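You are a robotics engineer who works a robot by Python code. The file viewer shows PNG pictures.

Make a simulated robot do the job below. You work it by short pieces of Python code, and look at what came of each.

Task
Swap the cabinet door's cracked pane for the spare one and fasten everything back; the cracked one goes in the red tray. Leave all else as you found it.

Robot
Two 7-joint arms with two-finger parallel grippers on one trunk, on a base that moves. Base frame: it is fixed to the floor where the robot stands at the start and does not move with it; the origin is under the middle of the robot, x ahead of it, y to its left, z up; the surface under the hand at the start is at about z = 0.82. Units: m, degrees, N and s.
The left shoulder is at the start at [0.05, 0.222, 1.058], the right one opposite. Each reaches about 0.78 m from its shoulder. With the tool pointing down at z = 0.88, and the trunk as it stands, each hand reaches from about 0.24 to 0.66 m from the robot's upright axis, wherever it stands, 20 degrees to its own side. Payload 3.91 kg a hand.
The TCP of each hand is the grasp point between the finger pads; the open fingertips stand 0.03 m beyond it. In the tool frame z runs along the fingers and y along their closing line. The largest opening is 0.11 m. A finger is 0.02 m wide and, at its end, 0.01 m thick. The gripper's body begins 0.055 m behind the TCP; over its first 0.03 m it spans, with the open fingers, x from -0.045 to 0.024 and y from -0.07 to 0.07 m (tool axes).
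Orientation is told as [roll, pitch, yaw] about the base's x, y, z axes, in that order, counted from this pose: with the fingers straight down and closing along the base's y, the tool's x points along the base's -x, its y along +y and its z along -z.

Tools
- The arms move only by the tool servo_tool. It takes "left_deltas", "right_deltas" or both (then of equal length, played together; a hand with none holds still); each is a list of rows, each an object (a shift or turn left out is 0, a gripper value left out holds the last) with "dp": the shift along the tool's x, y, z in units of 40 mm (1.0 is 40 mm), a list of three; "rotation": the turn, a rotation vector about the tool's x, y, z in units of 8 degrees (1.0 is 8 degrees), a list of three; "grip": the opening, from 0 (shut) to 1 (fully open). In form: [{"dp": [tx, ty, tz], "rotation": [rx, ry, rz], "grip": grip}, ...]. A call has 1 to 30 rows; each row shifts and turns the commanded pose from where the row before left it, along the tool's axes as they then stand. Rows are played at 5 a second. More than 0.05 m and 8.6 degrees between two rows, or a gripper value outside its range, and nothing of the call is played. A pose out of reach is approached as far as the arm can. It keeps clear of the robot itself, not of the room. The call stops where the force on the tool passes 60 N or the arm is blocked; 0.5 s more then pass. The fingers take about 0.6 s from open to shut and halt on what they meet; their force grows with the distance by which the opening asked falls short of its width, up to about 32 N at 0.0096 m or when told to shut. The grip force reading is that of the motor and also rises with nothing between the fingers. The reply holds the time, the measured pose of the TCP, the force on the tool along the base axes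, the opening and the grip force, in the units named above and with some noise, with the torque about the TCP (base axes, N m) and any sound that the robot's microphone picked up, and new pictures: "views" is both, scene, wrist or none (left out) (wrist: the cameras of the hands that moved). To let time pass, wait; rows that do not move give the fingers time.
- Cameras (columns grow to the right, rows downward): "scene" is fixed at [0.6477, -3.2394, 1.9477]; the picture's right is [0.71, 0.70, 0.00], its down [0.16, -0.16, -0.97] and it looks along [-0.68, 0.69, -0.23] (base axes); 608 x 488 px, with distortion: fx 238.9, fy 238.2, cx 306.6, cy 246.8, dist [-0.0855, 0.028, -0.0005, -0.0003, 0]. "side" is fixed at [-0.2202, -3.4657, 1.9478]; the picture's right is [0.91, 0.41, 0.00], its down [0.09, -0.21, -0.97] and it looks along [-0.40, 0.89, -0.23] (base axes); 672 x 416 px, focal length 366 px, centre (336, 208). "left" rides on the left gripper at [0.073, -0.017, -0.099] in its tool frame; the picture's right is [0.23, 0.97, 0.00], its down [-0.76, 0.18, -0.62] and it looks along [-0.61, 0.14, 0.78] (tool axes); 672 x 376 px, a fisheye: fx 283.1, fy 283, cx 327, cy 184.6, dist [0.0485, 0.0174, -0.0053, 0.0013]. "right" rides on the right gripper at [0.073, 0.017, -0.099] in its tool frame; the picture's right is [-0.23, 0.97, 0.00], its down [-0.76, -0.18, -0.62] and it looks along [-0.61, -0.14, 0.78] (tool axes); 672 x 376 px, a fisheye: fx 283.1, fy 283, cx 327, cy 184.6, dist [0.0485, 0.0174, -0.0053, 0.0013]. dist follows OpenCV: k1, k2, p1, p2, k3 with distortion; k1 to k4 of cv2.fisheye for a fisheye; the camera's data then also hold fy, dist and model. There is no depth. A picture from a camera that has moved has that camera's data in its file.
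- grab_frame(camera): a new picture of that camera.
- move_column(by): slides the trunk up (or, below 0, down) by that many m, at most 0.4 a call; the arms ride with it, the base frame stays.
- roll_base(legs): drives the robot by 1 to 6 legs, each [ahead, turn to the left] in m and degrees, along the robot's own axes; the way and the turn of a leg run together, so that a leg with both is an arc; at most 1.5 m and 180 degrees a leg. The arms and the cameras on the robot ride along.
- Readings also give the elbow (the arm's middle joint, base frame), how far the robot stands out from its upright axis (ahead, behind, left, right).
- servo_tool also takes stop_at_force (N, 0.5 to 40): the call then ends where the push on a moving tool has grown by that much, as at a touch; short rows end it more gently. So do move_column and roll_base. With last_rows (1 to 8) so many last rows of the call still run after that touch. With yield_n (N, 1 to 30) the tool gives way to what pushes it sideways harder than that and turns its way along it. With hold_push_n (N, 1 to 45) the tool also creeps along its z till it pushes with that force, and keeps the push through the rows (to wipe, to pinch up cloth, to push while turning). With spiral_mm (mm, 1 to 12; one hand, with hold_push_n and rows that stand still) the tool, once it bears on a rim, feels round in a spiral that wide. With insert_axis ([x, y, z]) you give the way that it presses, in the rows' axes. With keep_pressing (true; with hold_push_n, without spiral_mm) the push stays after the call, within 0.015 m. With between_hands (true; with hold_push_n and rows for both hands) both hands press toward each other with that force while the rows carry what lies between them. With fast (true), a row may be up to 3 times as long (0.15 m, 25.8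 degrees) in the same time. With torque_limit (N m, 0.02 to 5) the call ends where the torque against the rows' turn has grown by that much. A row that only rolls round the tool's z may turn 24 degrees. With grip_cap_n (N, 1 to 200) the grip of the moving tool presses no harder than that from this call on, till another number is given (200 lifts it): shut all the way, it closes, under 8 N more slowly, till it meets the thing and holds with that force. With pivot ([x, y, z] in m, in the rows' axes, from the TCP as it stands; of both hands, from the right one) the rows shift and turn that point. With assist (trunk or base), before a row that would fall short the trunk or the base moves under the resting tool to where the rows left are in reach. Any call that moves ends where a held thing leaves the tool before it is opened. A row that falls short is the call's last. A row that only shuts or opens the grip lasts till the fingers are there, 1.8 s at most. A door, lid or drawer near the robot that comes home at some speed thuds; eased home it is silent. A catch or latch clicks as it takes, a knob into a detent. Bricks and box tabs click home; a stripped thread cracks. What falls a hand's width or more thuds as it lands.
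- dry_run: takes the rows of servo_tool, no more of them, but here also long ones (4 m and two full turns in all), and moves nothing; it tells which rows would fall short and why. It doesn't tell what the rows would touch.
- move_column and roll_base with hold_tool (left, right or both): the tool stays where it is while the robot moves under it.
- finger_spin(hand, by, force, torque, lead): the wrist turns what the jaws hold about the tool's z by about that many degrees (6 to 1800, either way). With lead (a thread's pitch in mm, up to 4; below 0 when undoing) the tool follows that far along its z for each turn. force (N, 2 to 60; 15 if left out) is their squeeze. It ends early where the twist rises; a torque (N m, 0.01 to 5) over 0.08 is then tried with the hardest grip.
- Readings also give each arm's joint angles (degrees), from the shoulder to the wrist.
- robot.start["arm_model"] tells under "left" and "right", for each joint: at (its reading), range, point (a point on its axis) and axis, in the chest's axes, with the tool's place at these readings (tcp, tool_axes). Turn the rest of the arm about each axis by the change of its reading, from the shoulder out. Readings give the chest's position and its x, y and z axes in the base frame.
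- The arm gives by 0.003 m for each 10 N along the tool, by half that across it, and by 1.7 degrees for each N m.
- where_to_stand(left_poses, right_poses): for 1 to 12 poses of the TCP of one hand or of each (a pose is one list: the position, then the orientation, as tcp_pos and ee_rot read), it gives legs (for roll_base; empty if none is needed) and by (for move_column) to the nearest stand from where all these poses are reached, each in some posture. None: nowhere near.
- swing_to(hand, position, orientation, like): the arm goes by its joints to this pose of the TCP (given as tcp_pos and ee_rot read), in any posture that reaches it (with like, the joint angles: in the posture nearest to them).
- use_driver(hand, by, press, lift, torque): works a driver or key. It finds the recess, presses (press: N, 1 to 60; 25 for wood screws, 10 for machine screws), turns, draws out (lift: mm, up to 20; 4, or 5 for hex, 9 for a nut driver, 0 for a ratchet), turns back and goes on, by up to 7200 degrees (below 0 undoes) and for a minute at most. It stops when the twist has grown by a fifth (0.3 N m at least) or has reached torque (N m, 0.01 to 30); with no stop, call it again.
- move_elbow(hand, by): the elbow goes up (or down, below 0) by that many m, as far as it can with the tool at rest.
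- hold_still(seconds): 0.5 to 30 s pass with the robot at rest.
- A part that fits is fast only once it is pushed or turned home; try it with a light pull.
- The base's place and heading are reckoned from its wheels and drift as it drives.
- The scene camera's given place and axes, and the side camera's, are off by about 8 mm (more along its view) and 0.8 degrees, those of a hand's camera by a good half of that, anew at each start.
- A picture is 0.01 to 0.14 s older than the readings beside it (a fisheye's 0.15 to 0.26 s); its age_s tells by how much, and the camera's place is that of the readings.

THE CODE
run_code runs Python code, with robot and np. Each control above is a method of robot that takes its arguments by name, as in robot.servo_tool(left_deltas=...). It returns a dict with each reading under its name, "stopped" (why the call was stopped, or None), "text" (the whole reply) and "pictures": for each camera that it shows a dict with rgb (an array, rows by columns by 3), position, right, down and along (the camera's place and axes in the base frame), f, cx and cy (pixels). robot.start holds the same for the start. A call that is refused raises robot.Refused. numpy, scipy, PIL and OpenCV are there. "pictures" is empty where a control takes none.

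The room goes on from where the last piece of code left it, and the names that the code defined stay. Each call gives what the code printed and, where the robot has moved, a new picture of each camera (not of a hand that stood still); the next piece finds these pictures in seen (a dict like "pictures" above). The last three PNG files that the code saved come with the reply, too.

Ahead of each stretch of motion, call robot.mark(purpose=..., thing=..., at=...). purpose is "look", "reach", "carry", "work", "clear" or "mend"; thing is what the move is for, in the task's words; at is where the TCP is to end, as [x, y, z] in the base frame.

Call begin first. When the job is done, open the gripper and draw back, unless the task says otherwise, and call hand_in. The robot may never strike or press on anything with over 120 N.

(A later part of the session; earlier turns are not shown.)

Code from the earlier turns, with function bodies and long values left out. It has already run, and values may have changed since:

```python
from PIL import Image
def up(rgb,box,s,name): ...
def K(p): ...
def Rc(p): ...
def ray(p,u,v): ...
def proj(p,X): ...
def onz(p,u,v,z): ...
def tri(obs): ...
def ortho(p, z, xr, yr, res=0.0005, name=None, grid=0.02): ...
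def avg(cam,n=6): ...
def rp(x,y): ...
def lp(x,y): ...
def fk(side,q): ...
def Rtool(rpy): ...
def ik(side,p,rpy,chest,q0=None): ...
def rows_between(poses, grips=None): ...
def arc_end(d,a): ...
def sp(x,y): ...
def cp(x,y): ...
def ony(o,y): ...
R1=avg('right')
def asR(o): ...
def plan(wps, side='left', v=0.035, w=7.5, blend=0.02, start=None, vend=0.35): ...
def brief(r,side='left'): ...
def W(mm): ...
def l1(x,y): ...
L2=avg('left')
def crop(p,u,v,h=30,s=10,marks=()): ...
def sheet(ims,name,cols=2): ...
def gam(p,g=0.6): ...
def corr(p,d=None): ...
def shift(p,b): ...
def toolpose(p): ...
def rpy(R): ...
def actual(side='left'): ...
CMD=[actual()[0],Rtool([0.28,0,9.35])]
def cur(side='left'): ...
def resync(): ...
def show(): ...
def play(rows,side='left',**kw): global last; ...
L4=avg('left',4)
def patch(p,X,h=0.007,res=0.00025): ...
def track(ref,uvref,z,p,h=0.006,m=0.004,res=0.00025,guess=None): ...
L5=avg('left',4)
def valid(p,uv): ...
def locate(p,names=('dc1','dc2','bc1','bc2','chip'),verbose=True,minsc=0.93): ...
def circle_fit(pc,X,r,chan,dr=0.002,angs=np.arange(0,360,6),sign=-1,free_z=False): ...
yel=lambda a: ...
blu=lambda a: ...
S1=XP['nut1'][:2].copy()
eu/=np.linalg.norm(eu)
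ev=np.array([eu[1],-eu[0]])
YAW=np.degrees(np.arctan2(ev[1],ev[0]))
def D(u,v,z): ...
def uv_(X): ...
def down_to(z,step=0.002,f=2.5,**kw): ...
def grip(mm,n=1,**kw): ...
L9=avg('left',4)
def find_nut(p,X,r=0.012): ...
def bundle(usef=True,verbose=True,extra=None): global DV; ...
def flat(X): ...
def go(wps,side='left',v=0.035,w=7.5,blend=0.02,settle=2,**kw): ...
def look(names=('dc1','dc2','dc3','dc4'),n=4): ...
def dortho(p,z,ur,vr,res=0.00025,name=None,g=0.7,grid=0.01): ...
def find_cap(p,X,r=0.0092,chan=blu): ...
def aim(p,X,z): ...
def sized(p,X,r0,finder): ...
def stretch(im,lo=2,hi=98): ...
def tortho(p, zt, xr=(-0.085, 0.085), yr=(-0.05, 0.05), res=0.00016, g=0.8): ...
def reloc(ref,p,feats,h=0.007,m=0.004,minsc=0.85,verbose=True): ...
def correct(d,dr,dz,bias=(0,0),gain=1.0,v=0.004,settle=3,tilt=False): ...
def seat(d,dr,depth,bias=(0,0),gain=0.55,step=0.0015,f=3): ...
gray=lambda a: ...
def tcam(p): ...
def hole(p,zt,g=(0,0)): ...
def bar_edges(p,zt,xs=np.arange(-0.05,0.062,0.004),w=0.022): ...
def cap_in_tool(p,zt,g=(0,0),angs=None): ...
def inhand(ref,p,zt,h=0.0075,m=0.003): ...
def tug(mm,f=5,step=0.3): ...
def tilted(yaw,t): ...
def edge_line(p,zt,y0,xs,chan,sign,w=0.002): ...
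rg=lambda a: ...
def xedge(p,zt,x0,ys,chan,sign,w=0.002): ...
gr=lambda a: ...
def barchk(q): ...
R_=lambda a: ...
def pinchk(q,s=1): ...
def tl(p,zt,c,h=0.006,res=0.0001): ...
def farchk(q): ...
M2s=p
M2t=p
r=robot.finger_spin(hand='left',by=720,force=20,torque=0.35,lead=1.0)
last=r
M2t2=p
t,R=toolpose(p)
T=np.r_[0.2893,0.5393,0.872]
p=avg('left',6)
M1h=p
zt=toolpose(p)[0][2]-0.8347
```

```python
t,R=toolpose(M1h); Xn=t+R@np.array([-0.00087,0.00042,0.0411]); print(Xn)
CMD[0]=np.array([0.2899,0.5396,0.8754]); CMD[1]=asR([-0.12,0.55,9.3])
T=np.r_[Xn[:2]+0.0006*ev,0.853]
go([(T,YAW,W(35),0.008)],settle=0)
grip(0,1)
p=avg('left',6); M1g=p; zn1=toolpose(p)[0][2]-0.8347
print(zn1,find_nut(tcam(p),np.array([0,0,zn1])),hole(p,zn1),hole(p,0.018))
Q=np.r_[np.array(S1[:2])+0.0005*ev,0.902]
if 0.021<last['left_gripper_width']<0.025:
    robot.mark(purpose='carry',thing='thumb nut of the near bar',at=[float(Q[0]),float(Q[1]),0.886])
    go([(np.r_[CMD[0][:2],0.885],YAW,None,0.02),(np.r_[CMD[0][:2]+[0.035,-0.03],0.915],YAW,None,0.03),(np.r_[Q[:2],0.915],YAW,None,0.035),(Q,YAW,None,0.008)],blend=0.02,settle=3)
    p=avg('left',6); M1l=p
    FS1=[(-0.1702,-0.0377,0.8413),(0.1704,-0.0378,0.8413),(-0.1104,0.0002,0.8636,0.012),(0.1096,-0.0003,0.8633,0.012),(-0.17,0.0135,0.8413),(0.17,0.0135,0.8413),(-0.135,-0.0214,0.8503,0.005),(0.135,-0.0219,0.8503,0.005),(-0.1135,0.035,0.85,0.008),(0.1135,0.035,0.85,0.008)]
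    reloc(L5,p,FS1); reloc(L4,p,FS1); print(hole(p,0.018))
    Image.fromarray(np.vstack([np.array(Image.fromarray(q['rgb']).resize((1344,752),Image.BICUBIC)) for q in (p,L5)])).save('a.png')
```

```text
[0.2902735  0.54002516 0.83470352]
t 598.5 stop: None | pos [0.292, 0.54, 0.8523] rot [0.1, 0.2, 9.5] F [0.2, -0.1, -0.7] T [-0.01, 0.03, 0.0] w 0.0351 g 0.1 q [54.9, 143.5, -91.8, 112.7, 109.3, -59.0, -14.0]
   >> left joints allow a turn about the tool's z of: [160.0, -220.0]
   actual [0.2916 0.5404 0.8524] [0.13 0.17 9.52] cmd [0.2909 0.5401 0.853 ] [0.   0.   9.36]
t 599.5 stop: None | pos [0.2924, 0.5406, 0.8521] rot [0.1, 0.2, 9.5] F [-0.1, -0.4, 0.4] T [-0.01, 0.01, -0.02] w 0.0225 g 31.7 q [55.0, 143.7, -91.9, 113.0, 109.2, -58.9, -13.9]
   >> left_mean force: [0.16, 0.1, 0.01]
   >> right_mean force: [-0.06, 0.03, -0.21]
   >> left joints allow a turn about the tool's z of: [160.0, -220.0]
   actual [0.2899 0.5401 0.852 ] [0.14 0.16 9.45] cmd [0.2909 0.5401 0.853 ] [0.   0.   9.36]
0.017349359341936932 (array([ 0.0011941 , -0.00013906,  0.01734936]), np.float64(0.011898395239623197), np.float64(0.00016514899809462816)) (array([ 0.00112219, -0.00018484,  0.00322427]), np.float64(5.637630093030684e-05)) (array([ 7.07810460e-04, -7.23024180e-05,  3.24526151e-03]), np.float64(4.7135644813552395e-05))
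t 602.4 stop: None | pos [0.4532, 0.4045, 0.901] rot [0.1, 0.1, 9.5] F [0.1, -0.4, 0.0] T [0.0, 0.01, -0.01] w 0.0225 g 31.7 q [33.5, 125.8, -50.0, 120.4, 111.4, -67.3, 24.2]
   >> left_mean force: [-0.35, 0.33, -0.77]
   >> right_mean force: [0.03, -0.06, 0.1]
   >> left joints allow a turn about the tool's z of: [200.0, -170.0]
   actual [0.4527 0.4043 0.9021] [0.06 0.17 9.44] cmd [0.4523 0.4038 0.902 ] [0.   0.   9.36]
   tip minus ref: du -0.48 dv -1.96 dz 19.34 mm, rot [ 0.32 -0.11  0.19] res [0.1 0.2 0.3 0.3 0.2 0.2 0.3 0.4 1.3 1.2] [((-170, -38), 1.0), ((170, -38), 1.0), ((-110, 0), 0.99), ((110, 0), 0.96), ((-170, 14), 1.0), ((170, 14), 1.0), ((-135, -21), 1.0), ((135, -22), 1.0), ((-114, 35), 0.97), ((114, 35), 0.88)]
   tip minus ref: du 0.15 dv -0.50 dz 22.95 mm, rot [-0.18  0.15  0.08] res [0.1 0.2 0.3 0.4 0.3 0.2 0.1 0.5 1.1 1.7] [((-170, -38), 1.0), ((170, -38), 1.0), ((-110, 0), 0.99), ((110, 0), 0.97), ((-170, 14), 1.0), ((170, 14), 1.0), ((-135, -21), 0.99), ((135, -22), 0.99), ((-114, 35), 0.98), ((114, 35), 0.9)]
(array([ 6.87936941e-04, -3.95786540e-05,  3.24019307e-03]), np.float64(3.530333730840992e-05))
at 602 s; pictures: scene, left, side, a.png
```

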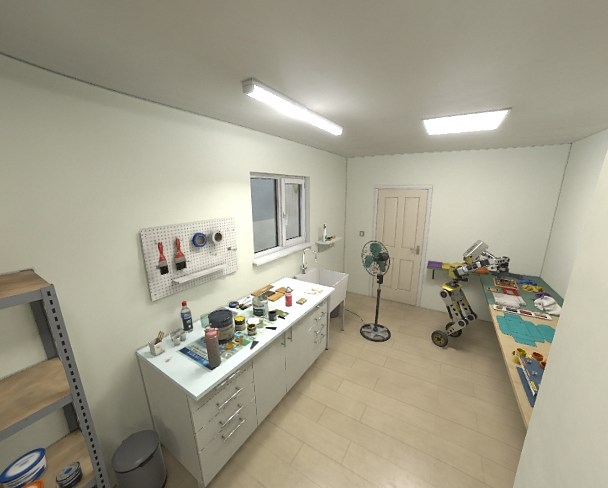

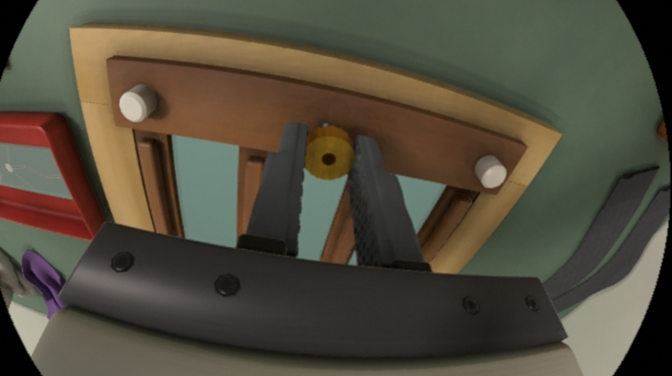

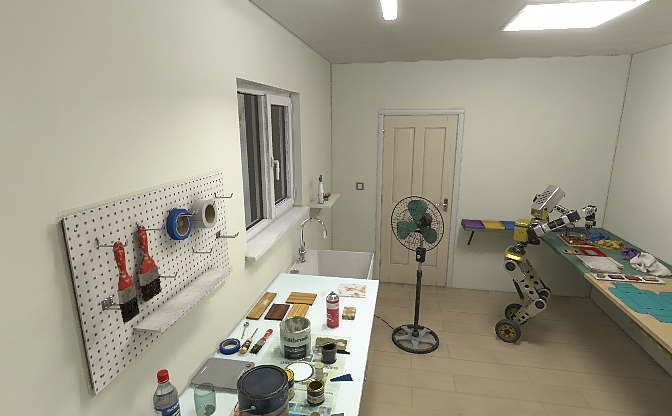

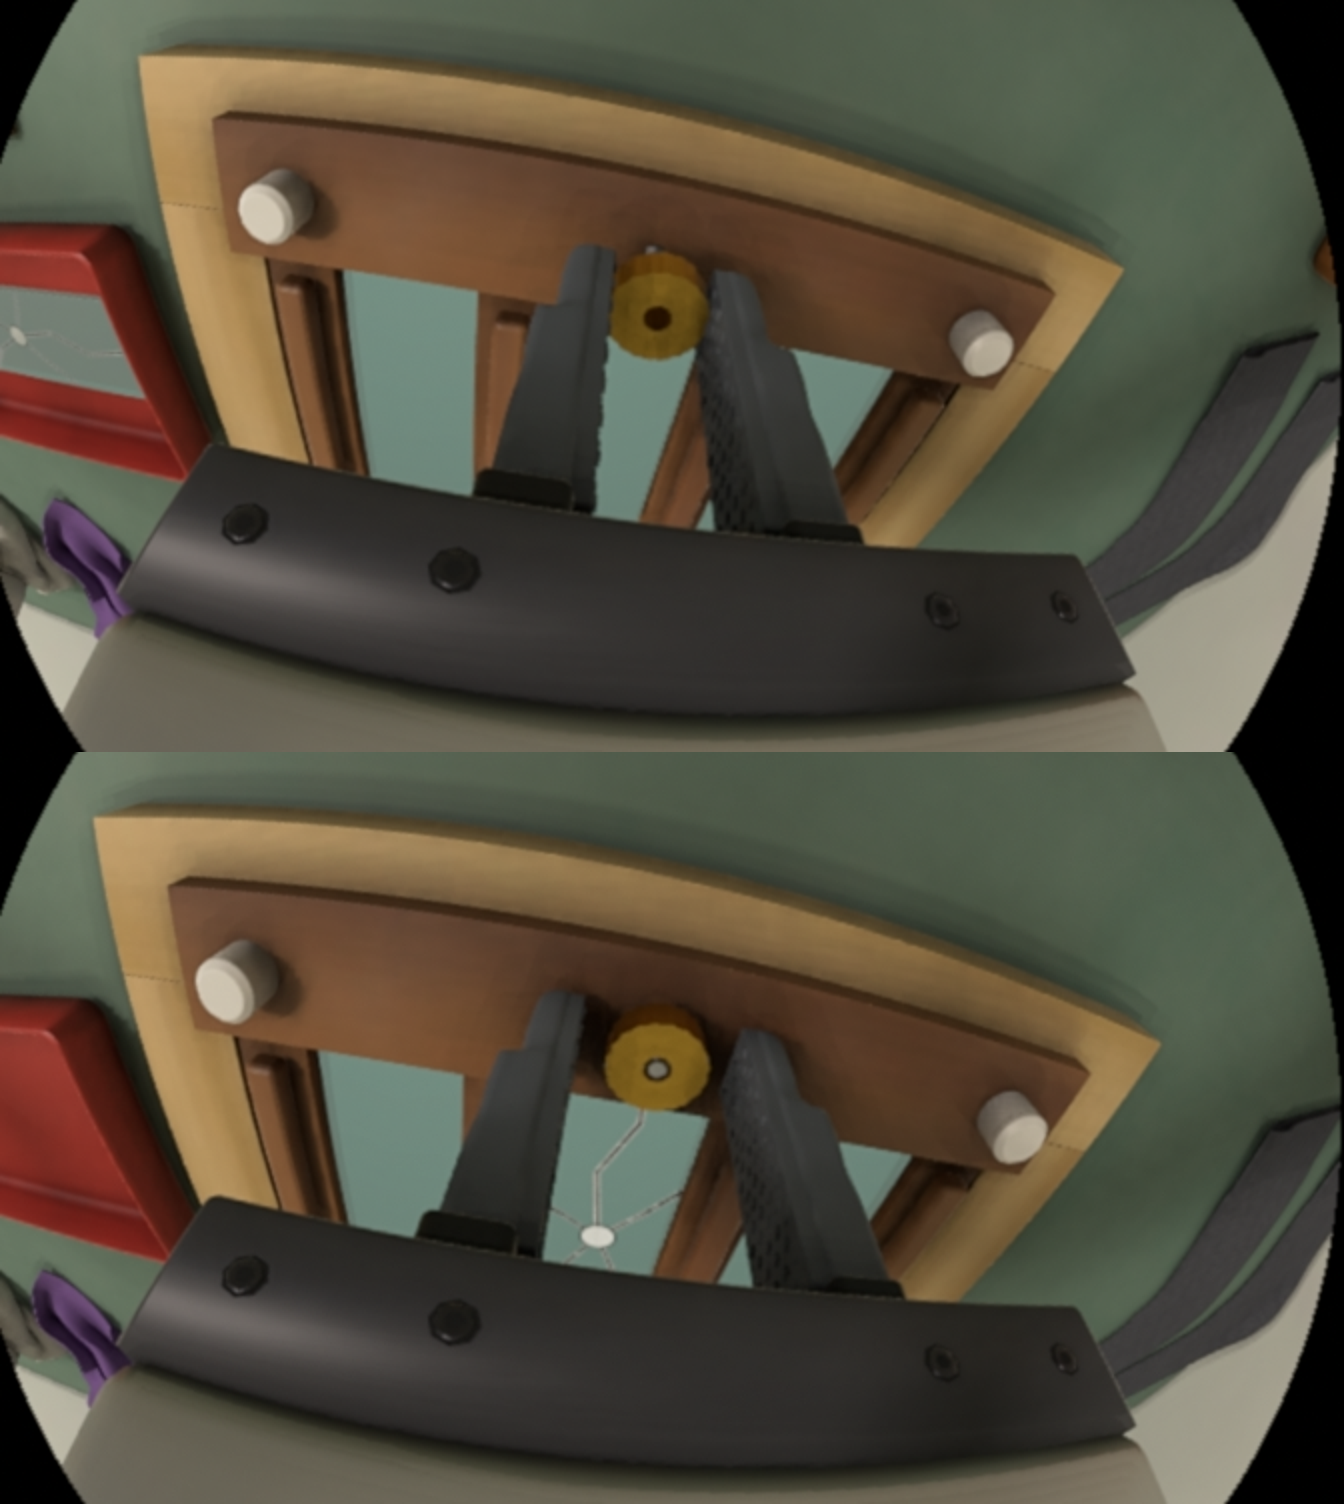

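```python
correct(np.r_[-0.00045*eu-0.002*ev,0],np.zeros(3),-0.0025,gain=0.85)
p=avg('left',6); M1l2=p; d5,_=reloc(L5,p,FS1); reloc(L4,p,FS1); print(hole(p,0.018))
```

```text
t 603.3 stop: None | pos [0.4528, 0.4052, 0.8981] rot [0.1, 0.1, 9.5] F [-0.5, -0.3, -0.4] T [0.0, -0.01, -0.03] w 0.0225 g 32.1 q [33.2, 125.3, -50.2, 120.2, 111.1, -67.0, 24.3]
   >> left_mean force: [0.2, 0.12, -0.61]
   >> right_mean force: [-0.03, 0.01, 0.21]
   >> left joints allow a turn about the tool's z of: [200.0, -170.0]
   actual [0.4525 0.4045 0.9002] [0.1  0.2  9.37] cmd [0.4539 0.4045 0.8995] [0.   0.   9.36]
   tip minus ref: du 0.07 dv -0.44 dz 16.41 mm, rot [ 0.31 -0.09  0.22] res [0.1 0.5 0.3 0.2 0.1 0.2 0.3 0.4 1.1 1. ] [((-170, -38), 1.0), ((170, -38), 1.0), ((-110, 0), 0.99), ((110, 0), 0.96), ((-170, 14), 1.0), ((170, 14), 1.0), ((-135, -21), 1.0), ((135, -22), 1.0), ((-114, 35), 0.98), ((114, 35), 0.92)]
   tip minus ref: du 0.62 dv 1.01 dz 19.97 mm, rot [-0.17  0.19  0.09] res [0.2 0.5 0.2 0.5 0.3 0.1 0.1 0.4 1.1 1.5] [((-170, -38), 0.99), ((170, -38), 1.0), ((-110, 0), 0.99), ((110, 0), 0.97), ((-170, 14), 1.0), ((170, 14), 1.0), ((-135, -21), 1.0), ((135, -22), 1.0), ((-114, 35), 0.99), ((114, 35), 0.93)]
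(array([ 6.62649730e-04, -3.03238114e-05,  3.22419889e-03]), np.float64(6.360284541188552e-05))
at 603 s; pictures: scene, side
```

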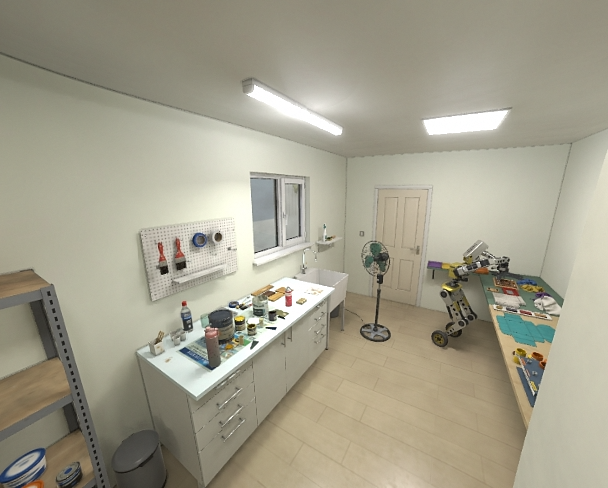

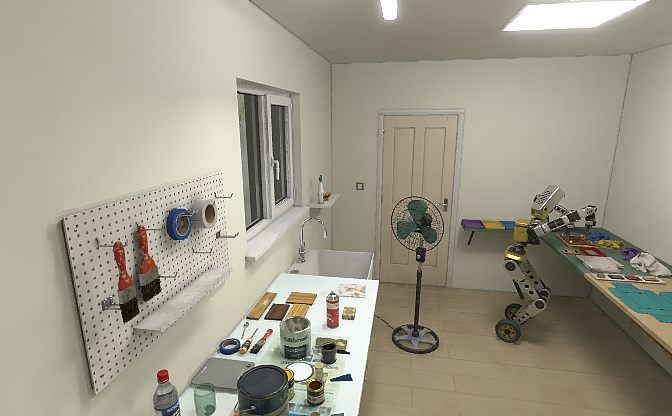

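```python
r=seat(np.r_[0.00005*eu-0.0006*ev,0],np.zeros(3),0.0138,step=0.0012,f=7,gain=0.9)
r=robot.hold_still(seconds=0.6); last=r; brief(r)
p=avg('left',6); M1s=p; reloc(L5,p,FS1); print(hole(p,0.018),toolpose(p)[0])
Image.fromarray(np.hstack([tortho(q,0.018,(-0.025,0.025),(-0.025,0.025),res=0.0000833) for q in (p,M2s)])).save('a.png')
```

```text
t 606.2 stop: None | pos [0.4543, 0.4052, 0.8832] rot [0.1, 0.1, 9.4] F [-0.2, 0.3, 2.8] T [-0.04, 0.0, -0.01] w 0.0225 g 32.0 q [32.4, 124.1, -51.8, 120.3, 109.2, -64.9, 25.1]
   >> left joints allow a turn about the tool's z of: [200.0, -170.0]
   actual [0.4545 0.4061 0.8861] [0.16 0.16 9.42] cmd [0.4544 0.4045 0.8845] [0.   0.   9.36]
t 606.8 stop: None | pos [0.4543, 0.4052, 0.8832] rot [0.1, 0.1, 9.4] F [0.7, 0.6, 3.0] T [0.0, -0.01, 0.04] w 0.0225 g 31.7 q [32.4, 124.1, -51.8, 120.3, 109.2, -64.9, 25.1]
   >> left_mean force: [-0.34, 0.37, 3.01]
   >> right_mean force: [0.06, 0.24, 0.17]
   tip minus ref: du 0.08 dv 0.37 dz 2.34 mm, rot [ 0.39 -0.1   0.12] res [0.3 0.2 0.3 0.3 0.  0.4 0.4 0.4 0.6 0.2] [((-170, -38), 1.0), ((170, -38), 0.99), ((-110, 0), 1.0), ((110, 0), 0.99), ((-170, 14), 1.0), ((170, 14), 0.99), ((-135, -21), 1.0), ((135, -22), 0.99), ((-114, 35), 1.0), ((114, 35), 0.99)]
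(array([ 7.26934456e-04, -4.59855363e-05,  3.26810001e-03]), np.float64(5.127677803738501e-05)) [0.45450488 0.40616616 0.88613694]
at 607 s; pictures: scene, left, side, a.png
```

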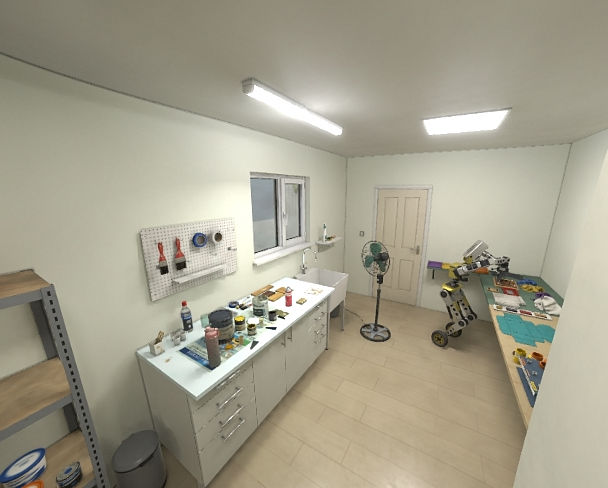

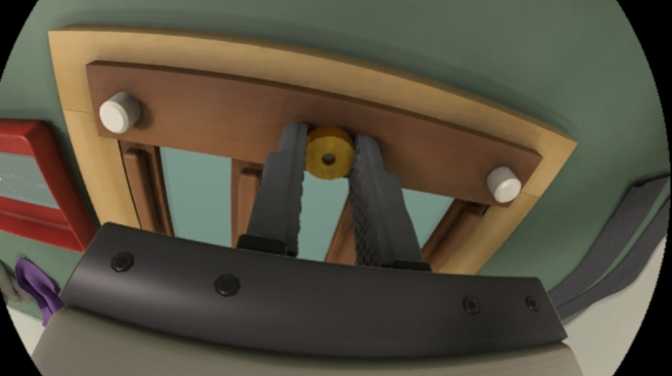

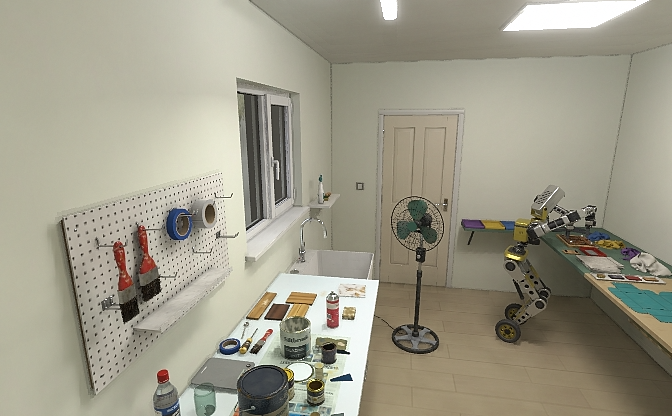

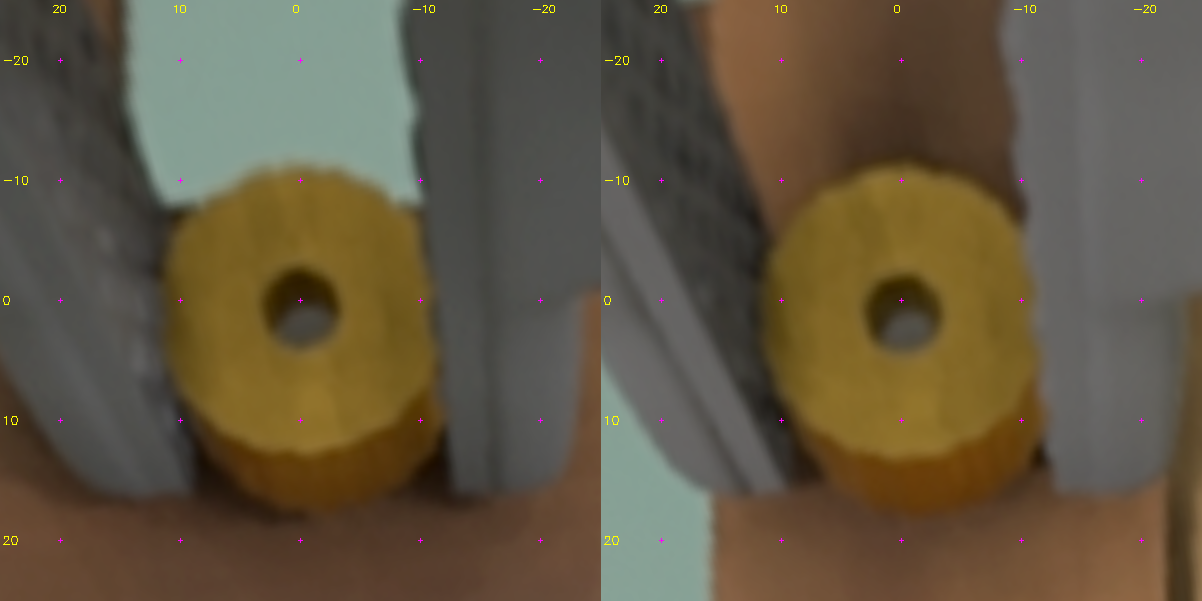

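```python
robot.mark(purpose='work',thing='thumb nut of the near bar',at=[float(CMD[0][0]),float(CMD[0][1]),0.8815])
r=robot.finger_spin(hand='left',by=1800,force=20,torque=0.35,lead=0.8); last=r; brief(r)
p=avg('left',6); M1t=p; t,R=toolpose(p); print(t,rpy(R)); print(hole(p,0.018),find_nut(tcam(p),np.array([0,0,0.018])))
Image.fromarray(tortho(p,0.018,(-0.025,0.025),(-0.025,0.025),res=0.0000625)).save('a.png')
```

```text
t 670.4 stop: None | pos [0.4537, 0.4054, 0.8801] rot [0.8, 0.1, -171.1] F [0.3, -0.5, 0.1] T [0.04, -0.03, -0.05] w 0.0357 g 0.0 q [48.2, 118.8, -60.5, 120.2, 103.2, -73.0, -153.6]
   >> left_mean force: [-0.11, 0.14, -0.23]
   >> right_mean force: [0.0, -0.11, -0.09]
   >> fingers rolled: 1260.0
   >> strokes: 8
[0.45283763 0.4059958  0.88196601] [ 8.0000e-01  1.5000e-01 -1.7139e+02]
(array([-0.00046829,  0.00022153,  0.00337293]), np.float64(2.7755974583753944e-05)) (array([-0.00024065,  0.00015792,  0.018     ]), np.float64(0.012138784310277307), np.float64(0.0001209235587078545))
at 670 s; pictures: scene, left, side, a.png
```

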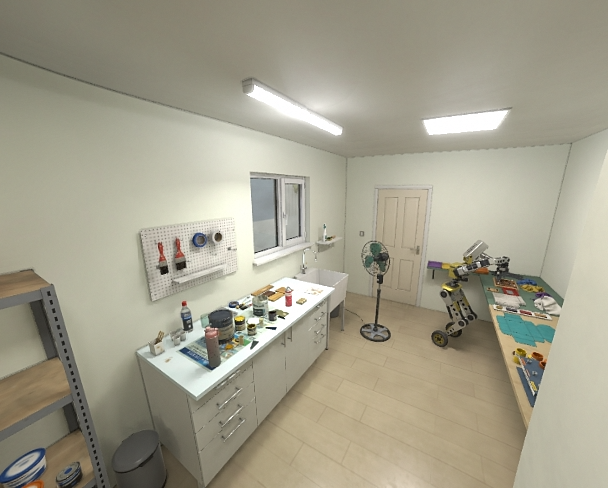

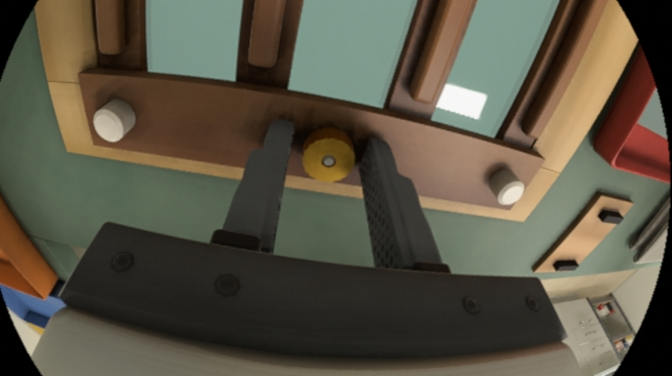

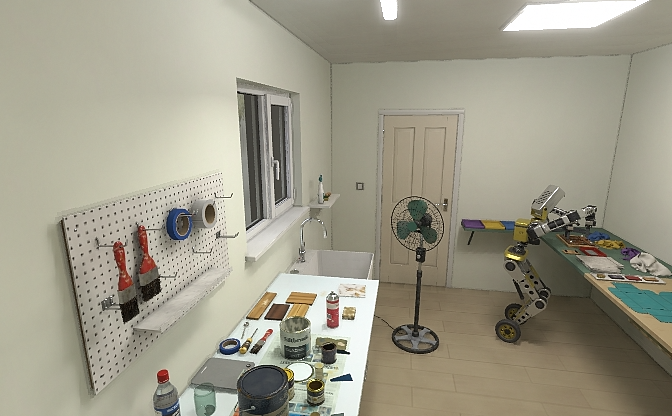

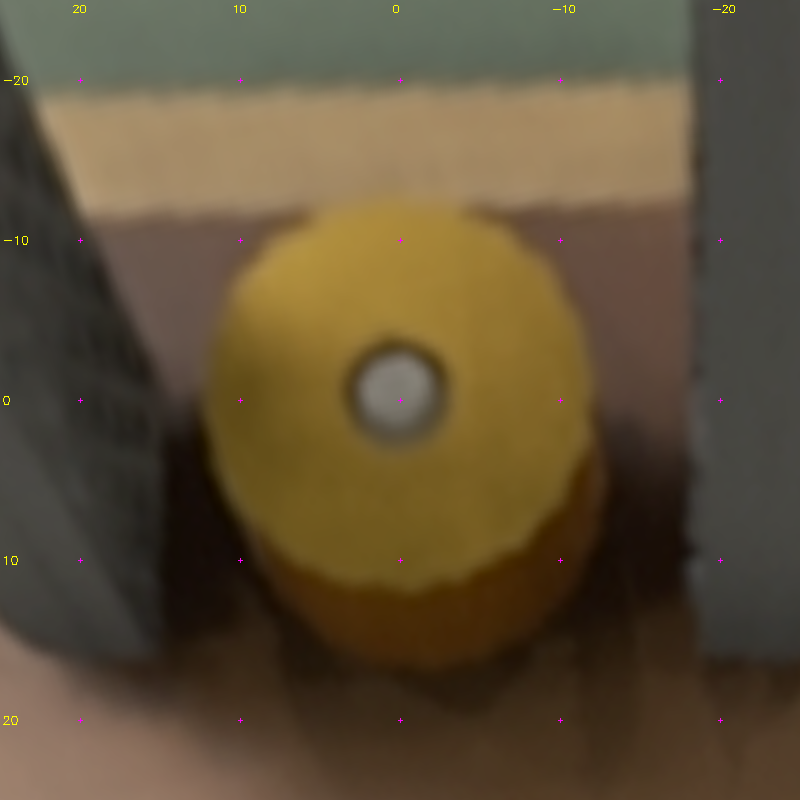

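```python
r=robot.finger_spin(hand='left',by=720,force=20,torque=0.35,lead=0.4); last=r; brief(r)
p=avg('left',6); M1t2=p; t,R=toolpose(p); print(t,rpy(R)); print(hole(p,0.018),find_nut(tcam(p),np.array([0,0,0.018])))
Image.fromarray(np.hstack([tortho(q,0.018,(-0.025,0.025),(-0.025,0.025),res=0.0000833) for q in (p,L4)])).save('a.png')
```

```text
t 701.8 stop: it turns too hard, or the strokes slip, at about 0.34 N m | pos [0.4542, 0.4072, 0.8796] rot [-0.1, -0.5, -83.1] F [-0.4, 0.8, -0.5] T [-0.01, 0.02, 0.03] w 0.036 g 0.1 q [41.0, 120.8, -56.8, 120.1, 105.6, -69.2, -66.5]
   >> left_mean force: [-0.19, -0.04, 0.25]
   >> right_mean force: [-0.03, -0.07, 0.0]
   >> fingers rolled: 261.0
   >> strokes: 4
   >> stopped: it turns too hard, or the strokes slip, at about 0.34 N m
[0.45316428 0.4058379  0.88070633] [ -0.    -0.54 -83.12]
(array([-0.00128296,  0.0002017 ,  0.00332402]), np.float64(4.265834111085473e-05)) (array([-8.99987198e-04,  2.61973690e-05,  1.80000000e-02]), np.float64(0.01226171763645666), np.float64(6.496066911333351e-05))
at 702 s; pictures: scene, left, side, a.png
```

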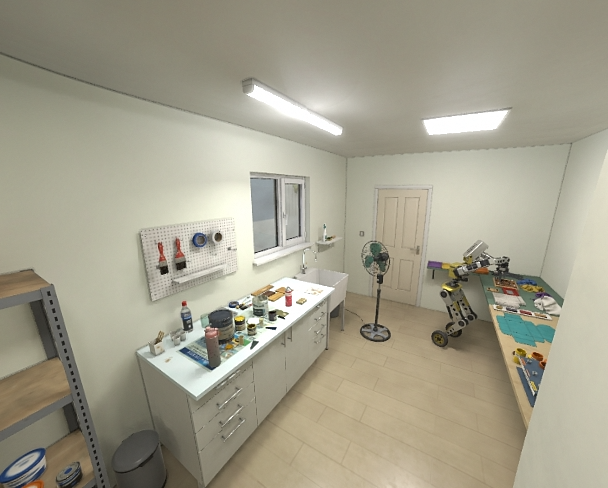

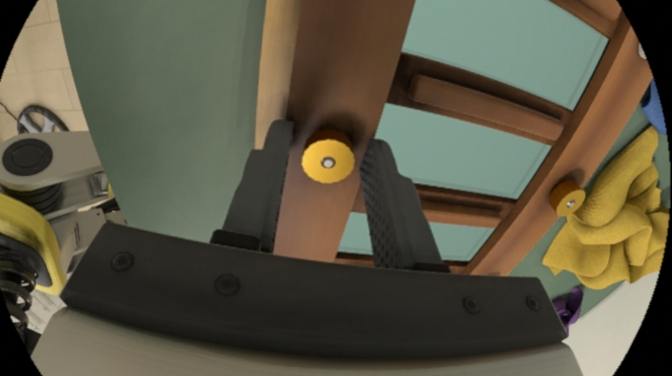

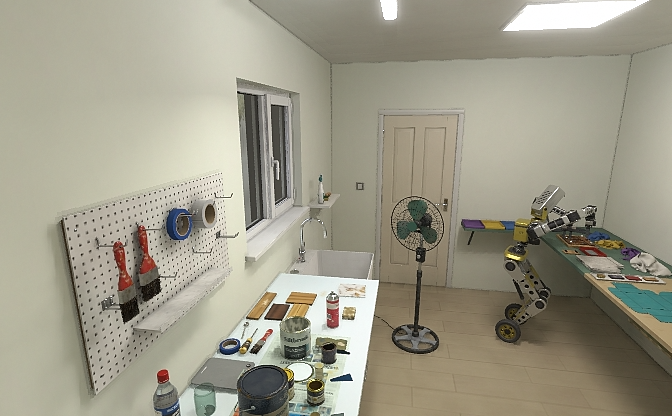

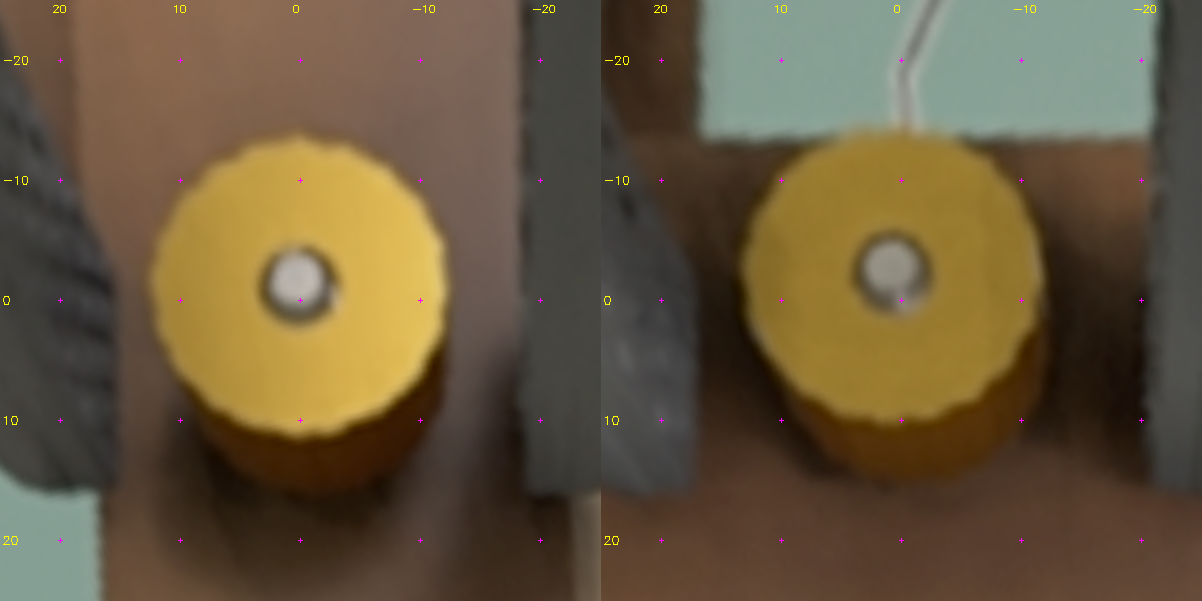

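```python
def proud(q,g=(0,0),zt=0.018):
    c=tcam(q); X,e=sized(c,np.array([g[0],g[1],zt]),0.01204,find_nut)
    s,e2=circle_fit(c,X+[-0.0005,0.0001,0],0.0021,blu,dr=0.0012,angs=np.arange(0,360,8))
    s,e2=circle_fit(c,np.r_[s[:2],X[2]],0.0021,blu,dr=0.0008,angs=np.arange(0,360,8))
    k=(c['position'][0]-X[0])/(X[2]-c['position'][2])
    return 'nut top zt %.1f, stud proud %.2f mm (tip r %.2f)'%(X[2]*1e3,(X[0]-s[0])/k*1e3,s[2]*1e3)
print('near, at first',proud(L4,(-0.002,0.001)))
print('far, at first ',proud(L9,(0.015,-0.004)))
print('near, now     ',proud(M1t2,(-0.001,0)),'| one call before',proud(M1t))
print('far, now      ',proud(M2t2,(0.001,0)),'| one call before',proud(M2t,(0.001,0)))
CMD[0]=np.array([0.4537,0.4063,0.8802]); CMD[1]=asR([-0.05,-0.5,-83.2])
E=D(-0.02,-0.02,1.03)
wps=[(np.r_[CMD[0][:2],0.915],[-0.05,-0.5,-83.2],W(40),0.015),(np.r_[0.47,0.37,1.04],YAW,1.0,0.03)]
rows=plan(wps,blend=0.015); print(len(rows),robot.dry_run(left_deltas=rows)['text'])
```

```text
near, at first nut top zt 16.0, stud proud 1.12 mm (tip r 2.03)
far, at first  nut top zt 40.0, stud proud 0.88 mm (tip r 2.05)
near, now      nut top zt 16.0, stud proud 1.18 mm (tip r 2.05) | one call before nut top zt 17.1, stud proud 0.73 mm (tip r 2.15)
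far, now       nut top zt 18.4, stud proud 1.27 mm (tip r 2.03) | one call before nut top zt 18.1, stud proud 0.71 mm (tip r 2.12)
16 every row is in reach
at 702 s; pictures: scene, side
```

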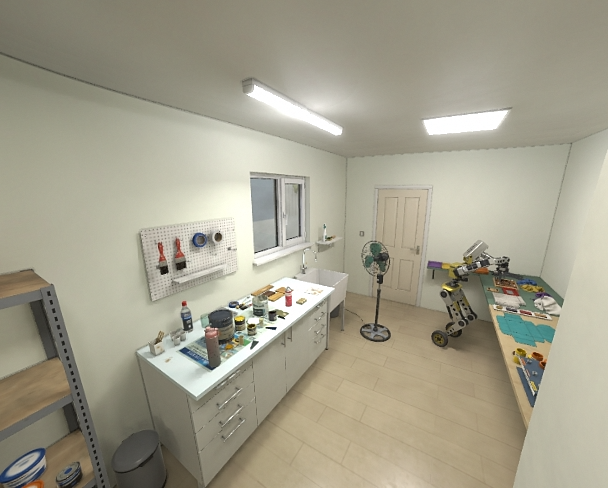

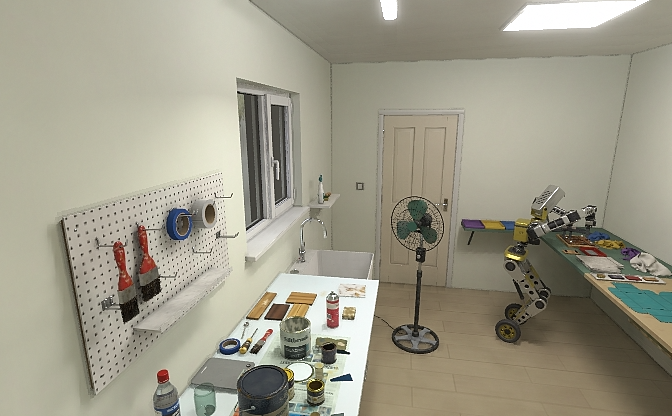

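```python
E=np.r_[0.44,0.385,1.03]
robot.mark(purpose='clear',thing='cabinet door',at=E.tolist())
go([(np.r_[CMD[0][:2],0.915],[-0.05,-0.5,-83.2],W(40),0.015),(E,YAW,1.0,0.03)],blend=0.015,settle=3)
p=avg('left',6); LF=p
for n in ('L1','L2','L3'): print(n,toolpose(globals()[n])[0].round(3),rpy(toolpose(globals()[n])[1]))
Image.fromarray(np.vstack([np.array(Image.fromarray(q['rgb']).resize((1344,752),Image.BICUBIC)) for q in (p,L2)])).save('a.png')
Image.fromarray(np.vstack([dortho(corr(q),0.8413,(-0.42,0.22),(-0.12,0.24),res=0.0005,grid=0) for q in (p,L2)])).save('b.png')
pr=avg('right',4); Image.fromarray(np.vstack([np.array(Image.fromarray(q['rgb']).resize((1344,752),Image.BICUBIC)) for q in (pr,R1)])).save('c.png')
```

```text
t 705.7 stop: None | pos [0.4396, 0.3844, 1.0287] rot [0.1, 0.0, 9.5] F [0.2, 0.6, -0.2] T [-0.02, -0.03, -0.03] w 0.1097 g 0.1 q [38.2, 132.7, -31.6, 116.4, 125.3, -87.9, 23.2]
   >> left_mean force: [0.04, 0.02, -0.16]
   >> right_mean force: [-0.05, 0.25, -0.23]
   >> left joints allow a turn about the tool's z of: [210.0, -160.0]
   actual [0.4397 0.384  1.0302] [-0.07  0.01  9.59] cmd [0.44  0.385 1.03 ] [0.   0.   9.36]
L1 [0.479 0.234 1.037] [ -0.02   0.   -13.06]
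L2 [0.452 0.404 0.945] [-0.31 -0.04  8.76]
L3 [0.452 0.404 0.89 ] [ 0.31 -0.06  9.28]
at 706 s; pictures: scene, left, side, a.png, b.png, c.png
```

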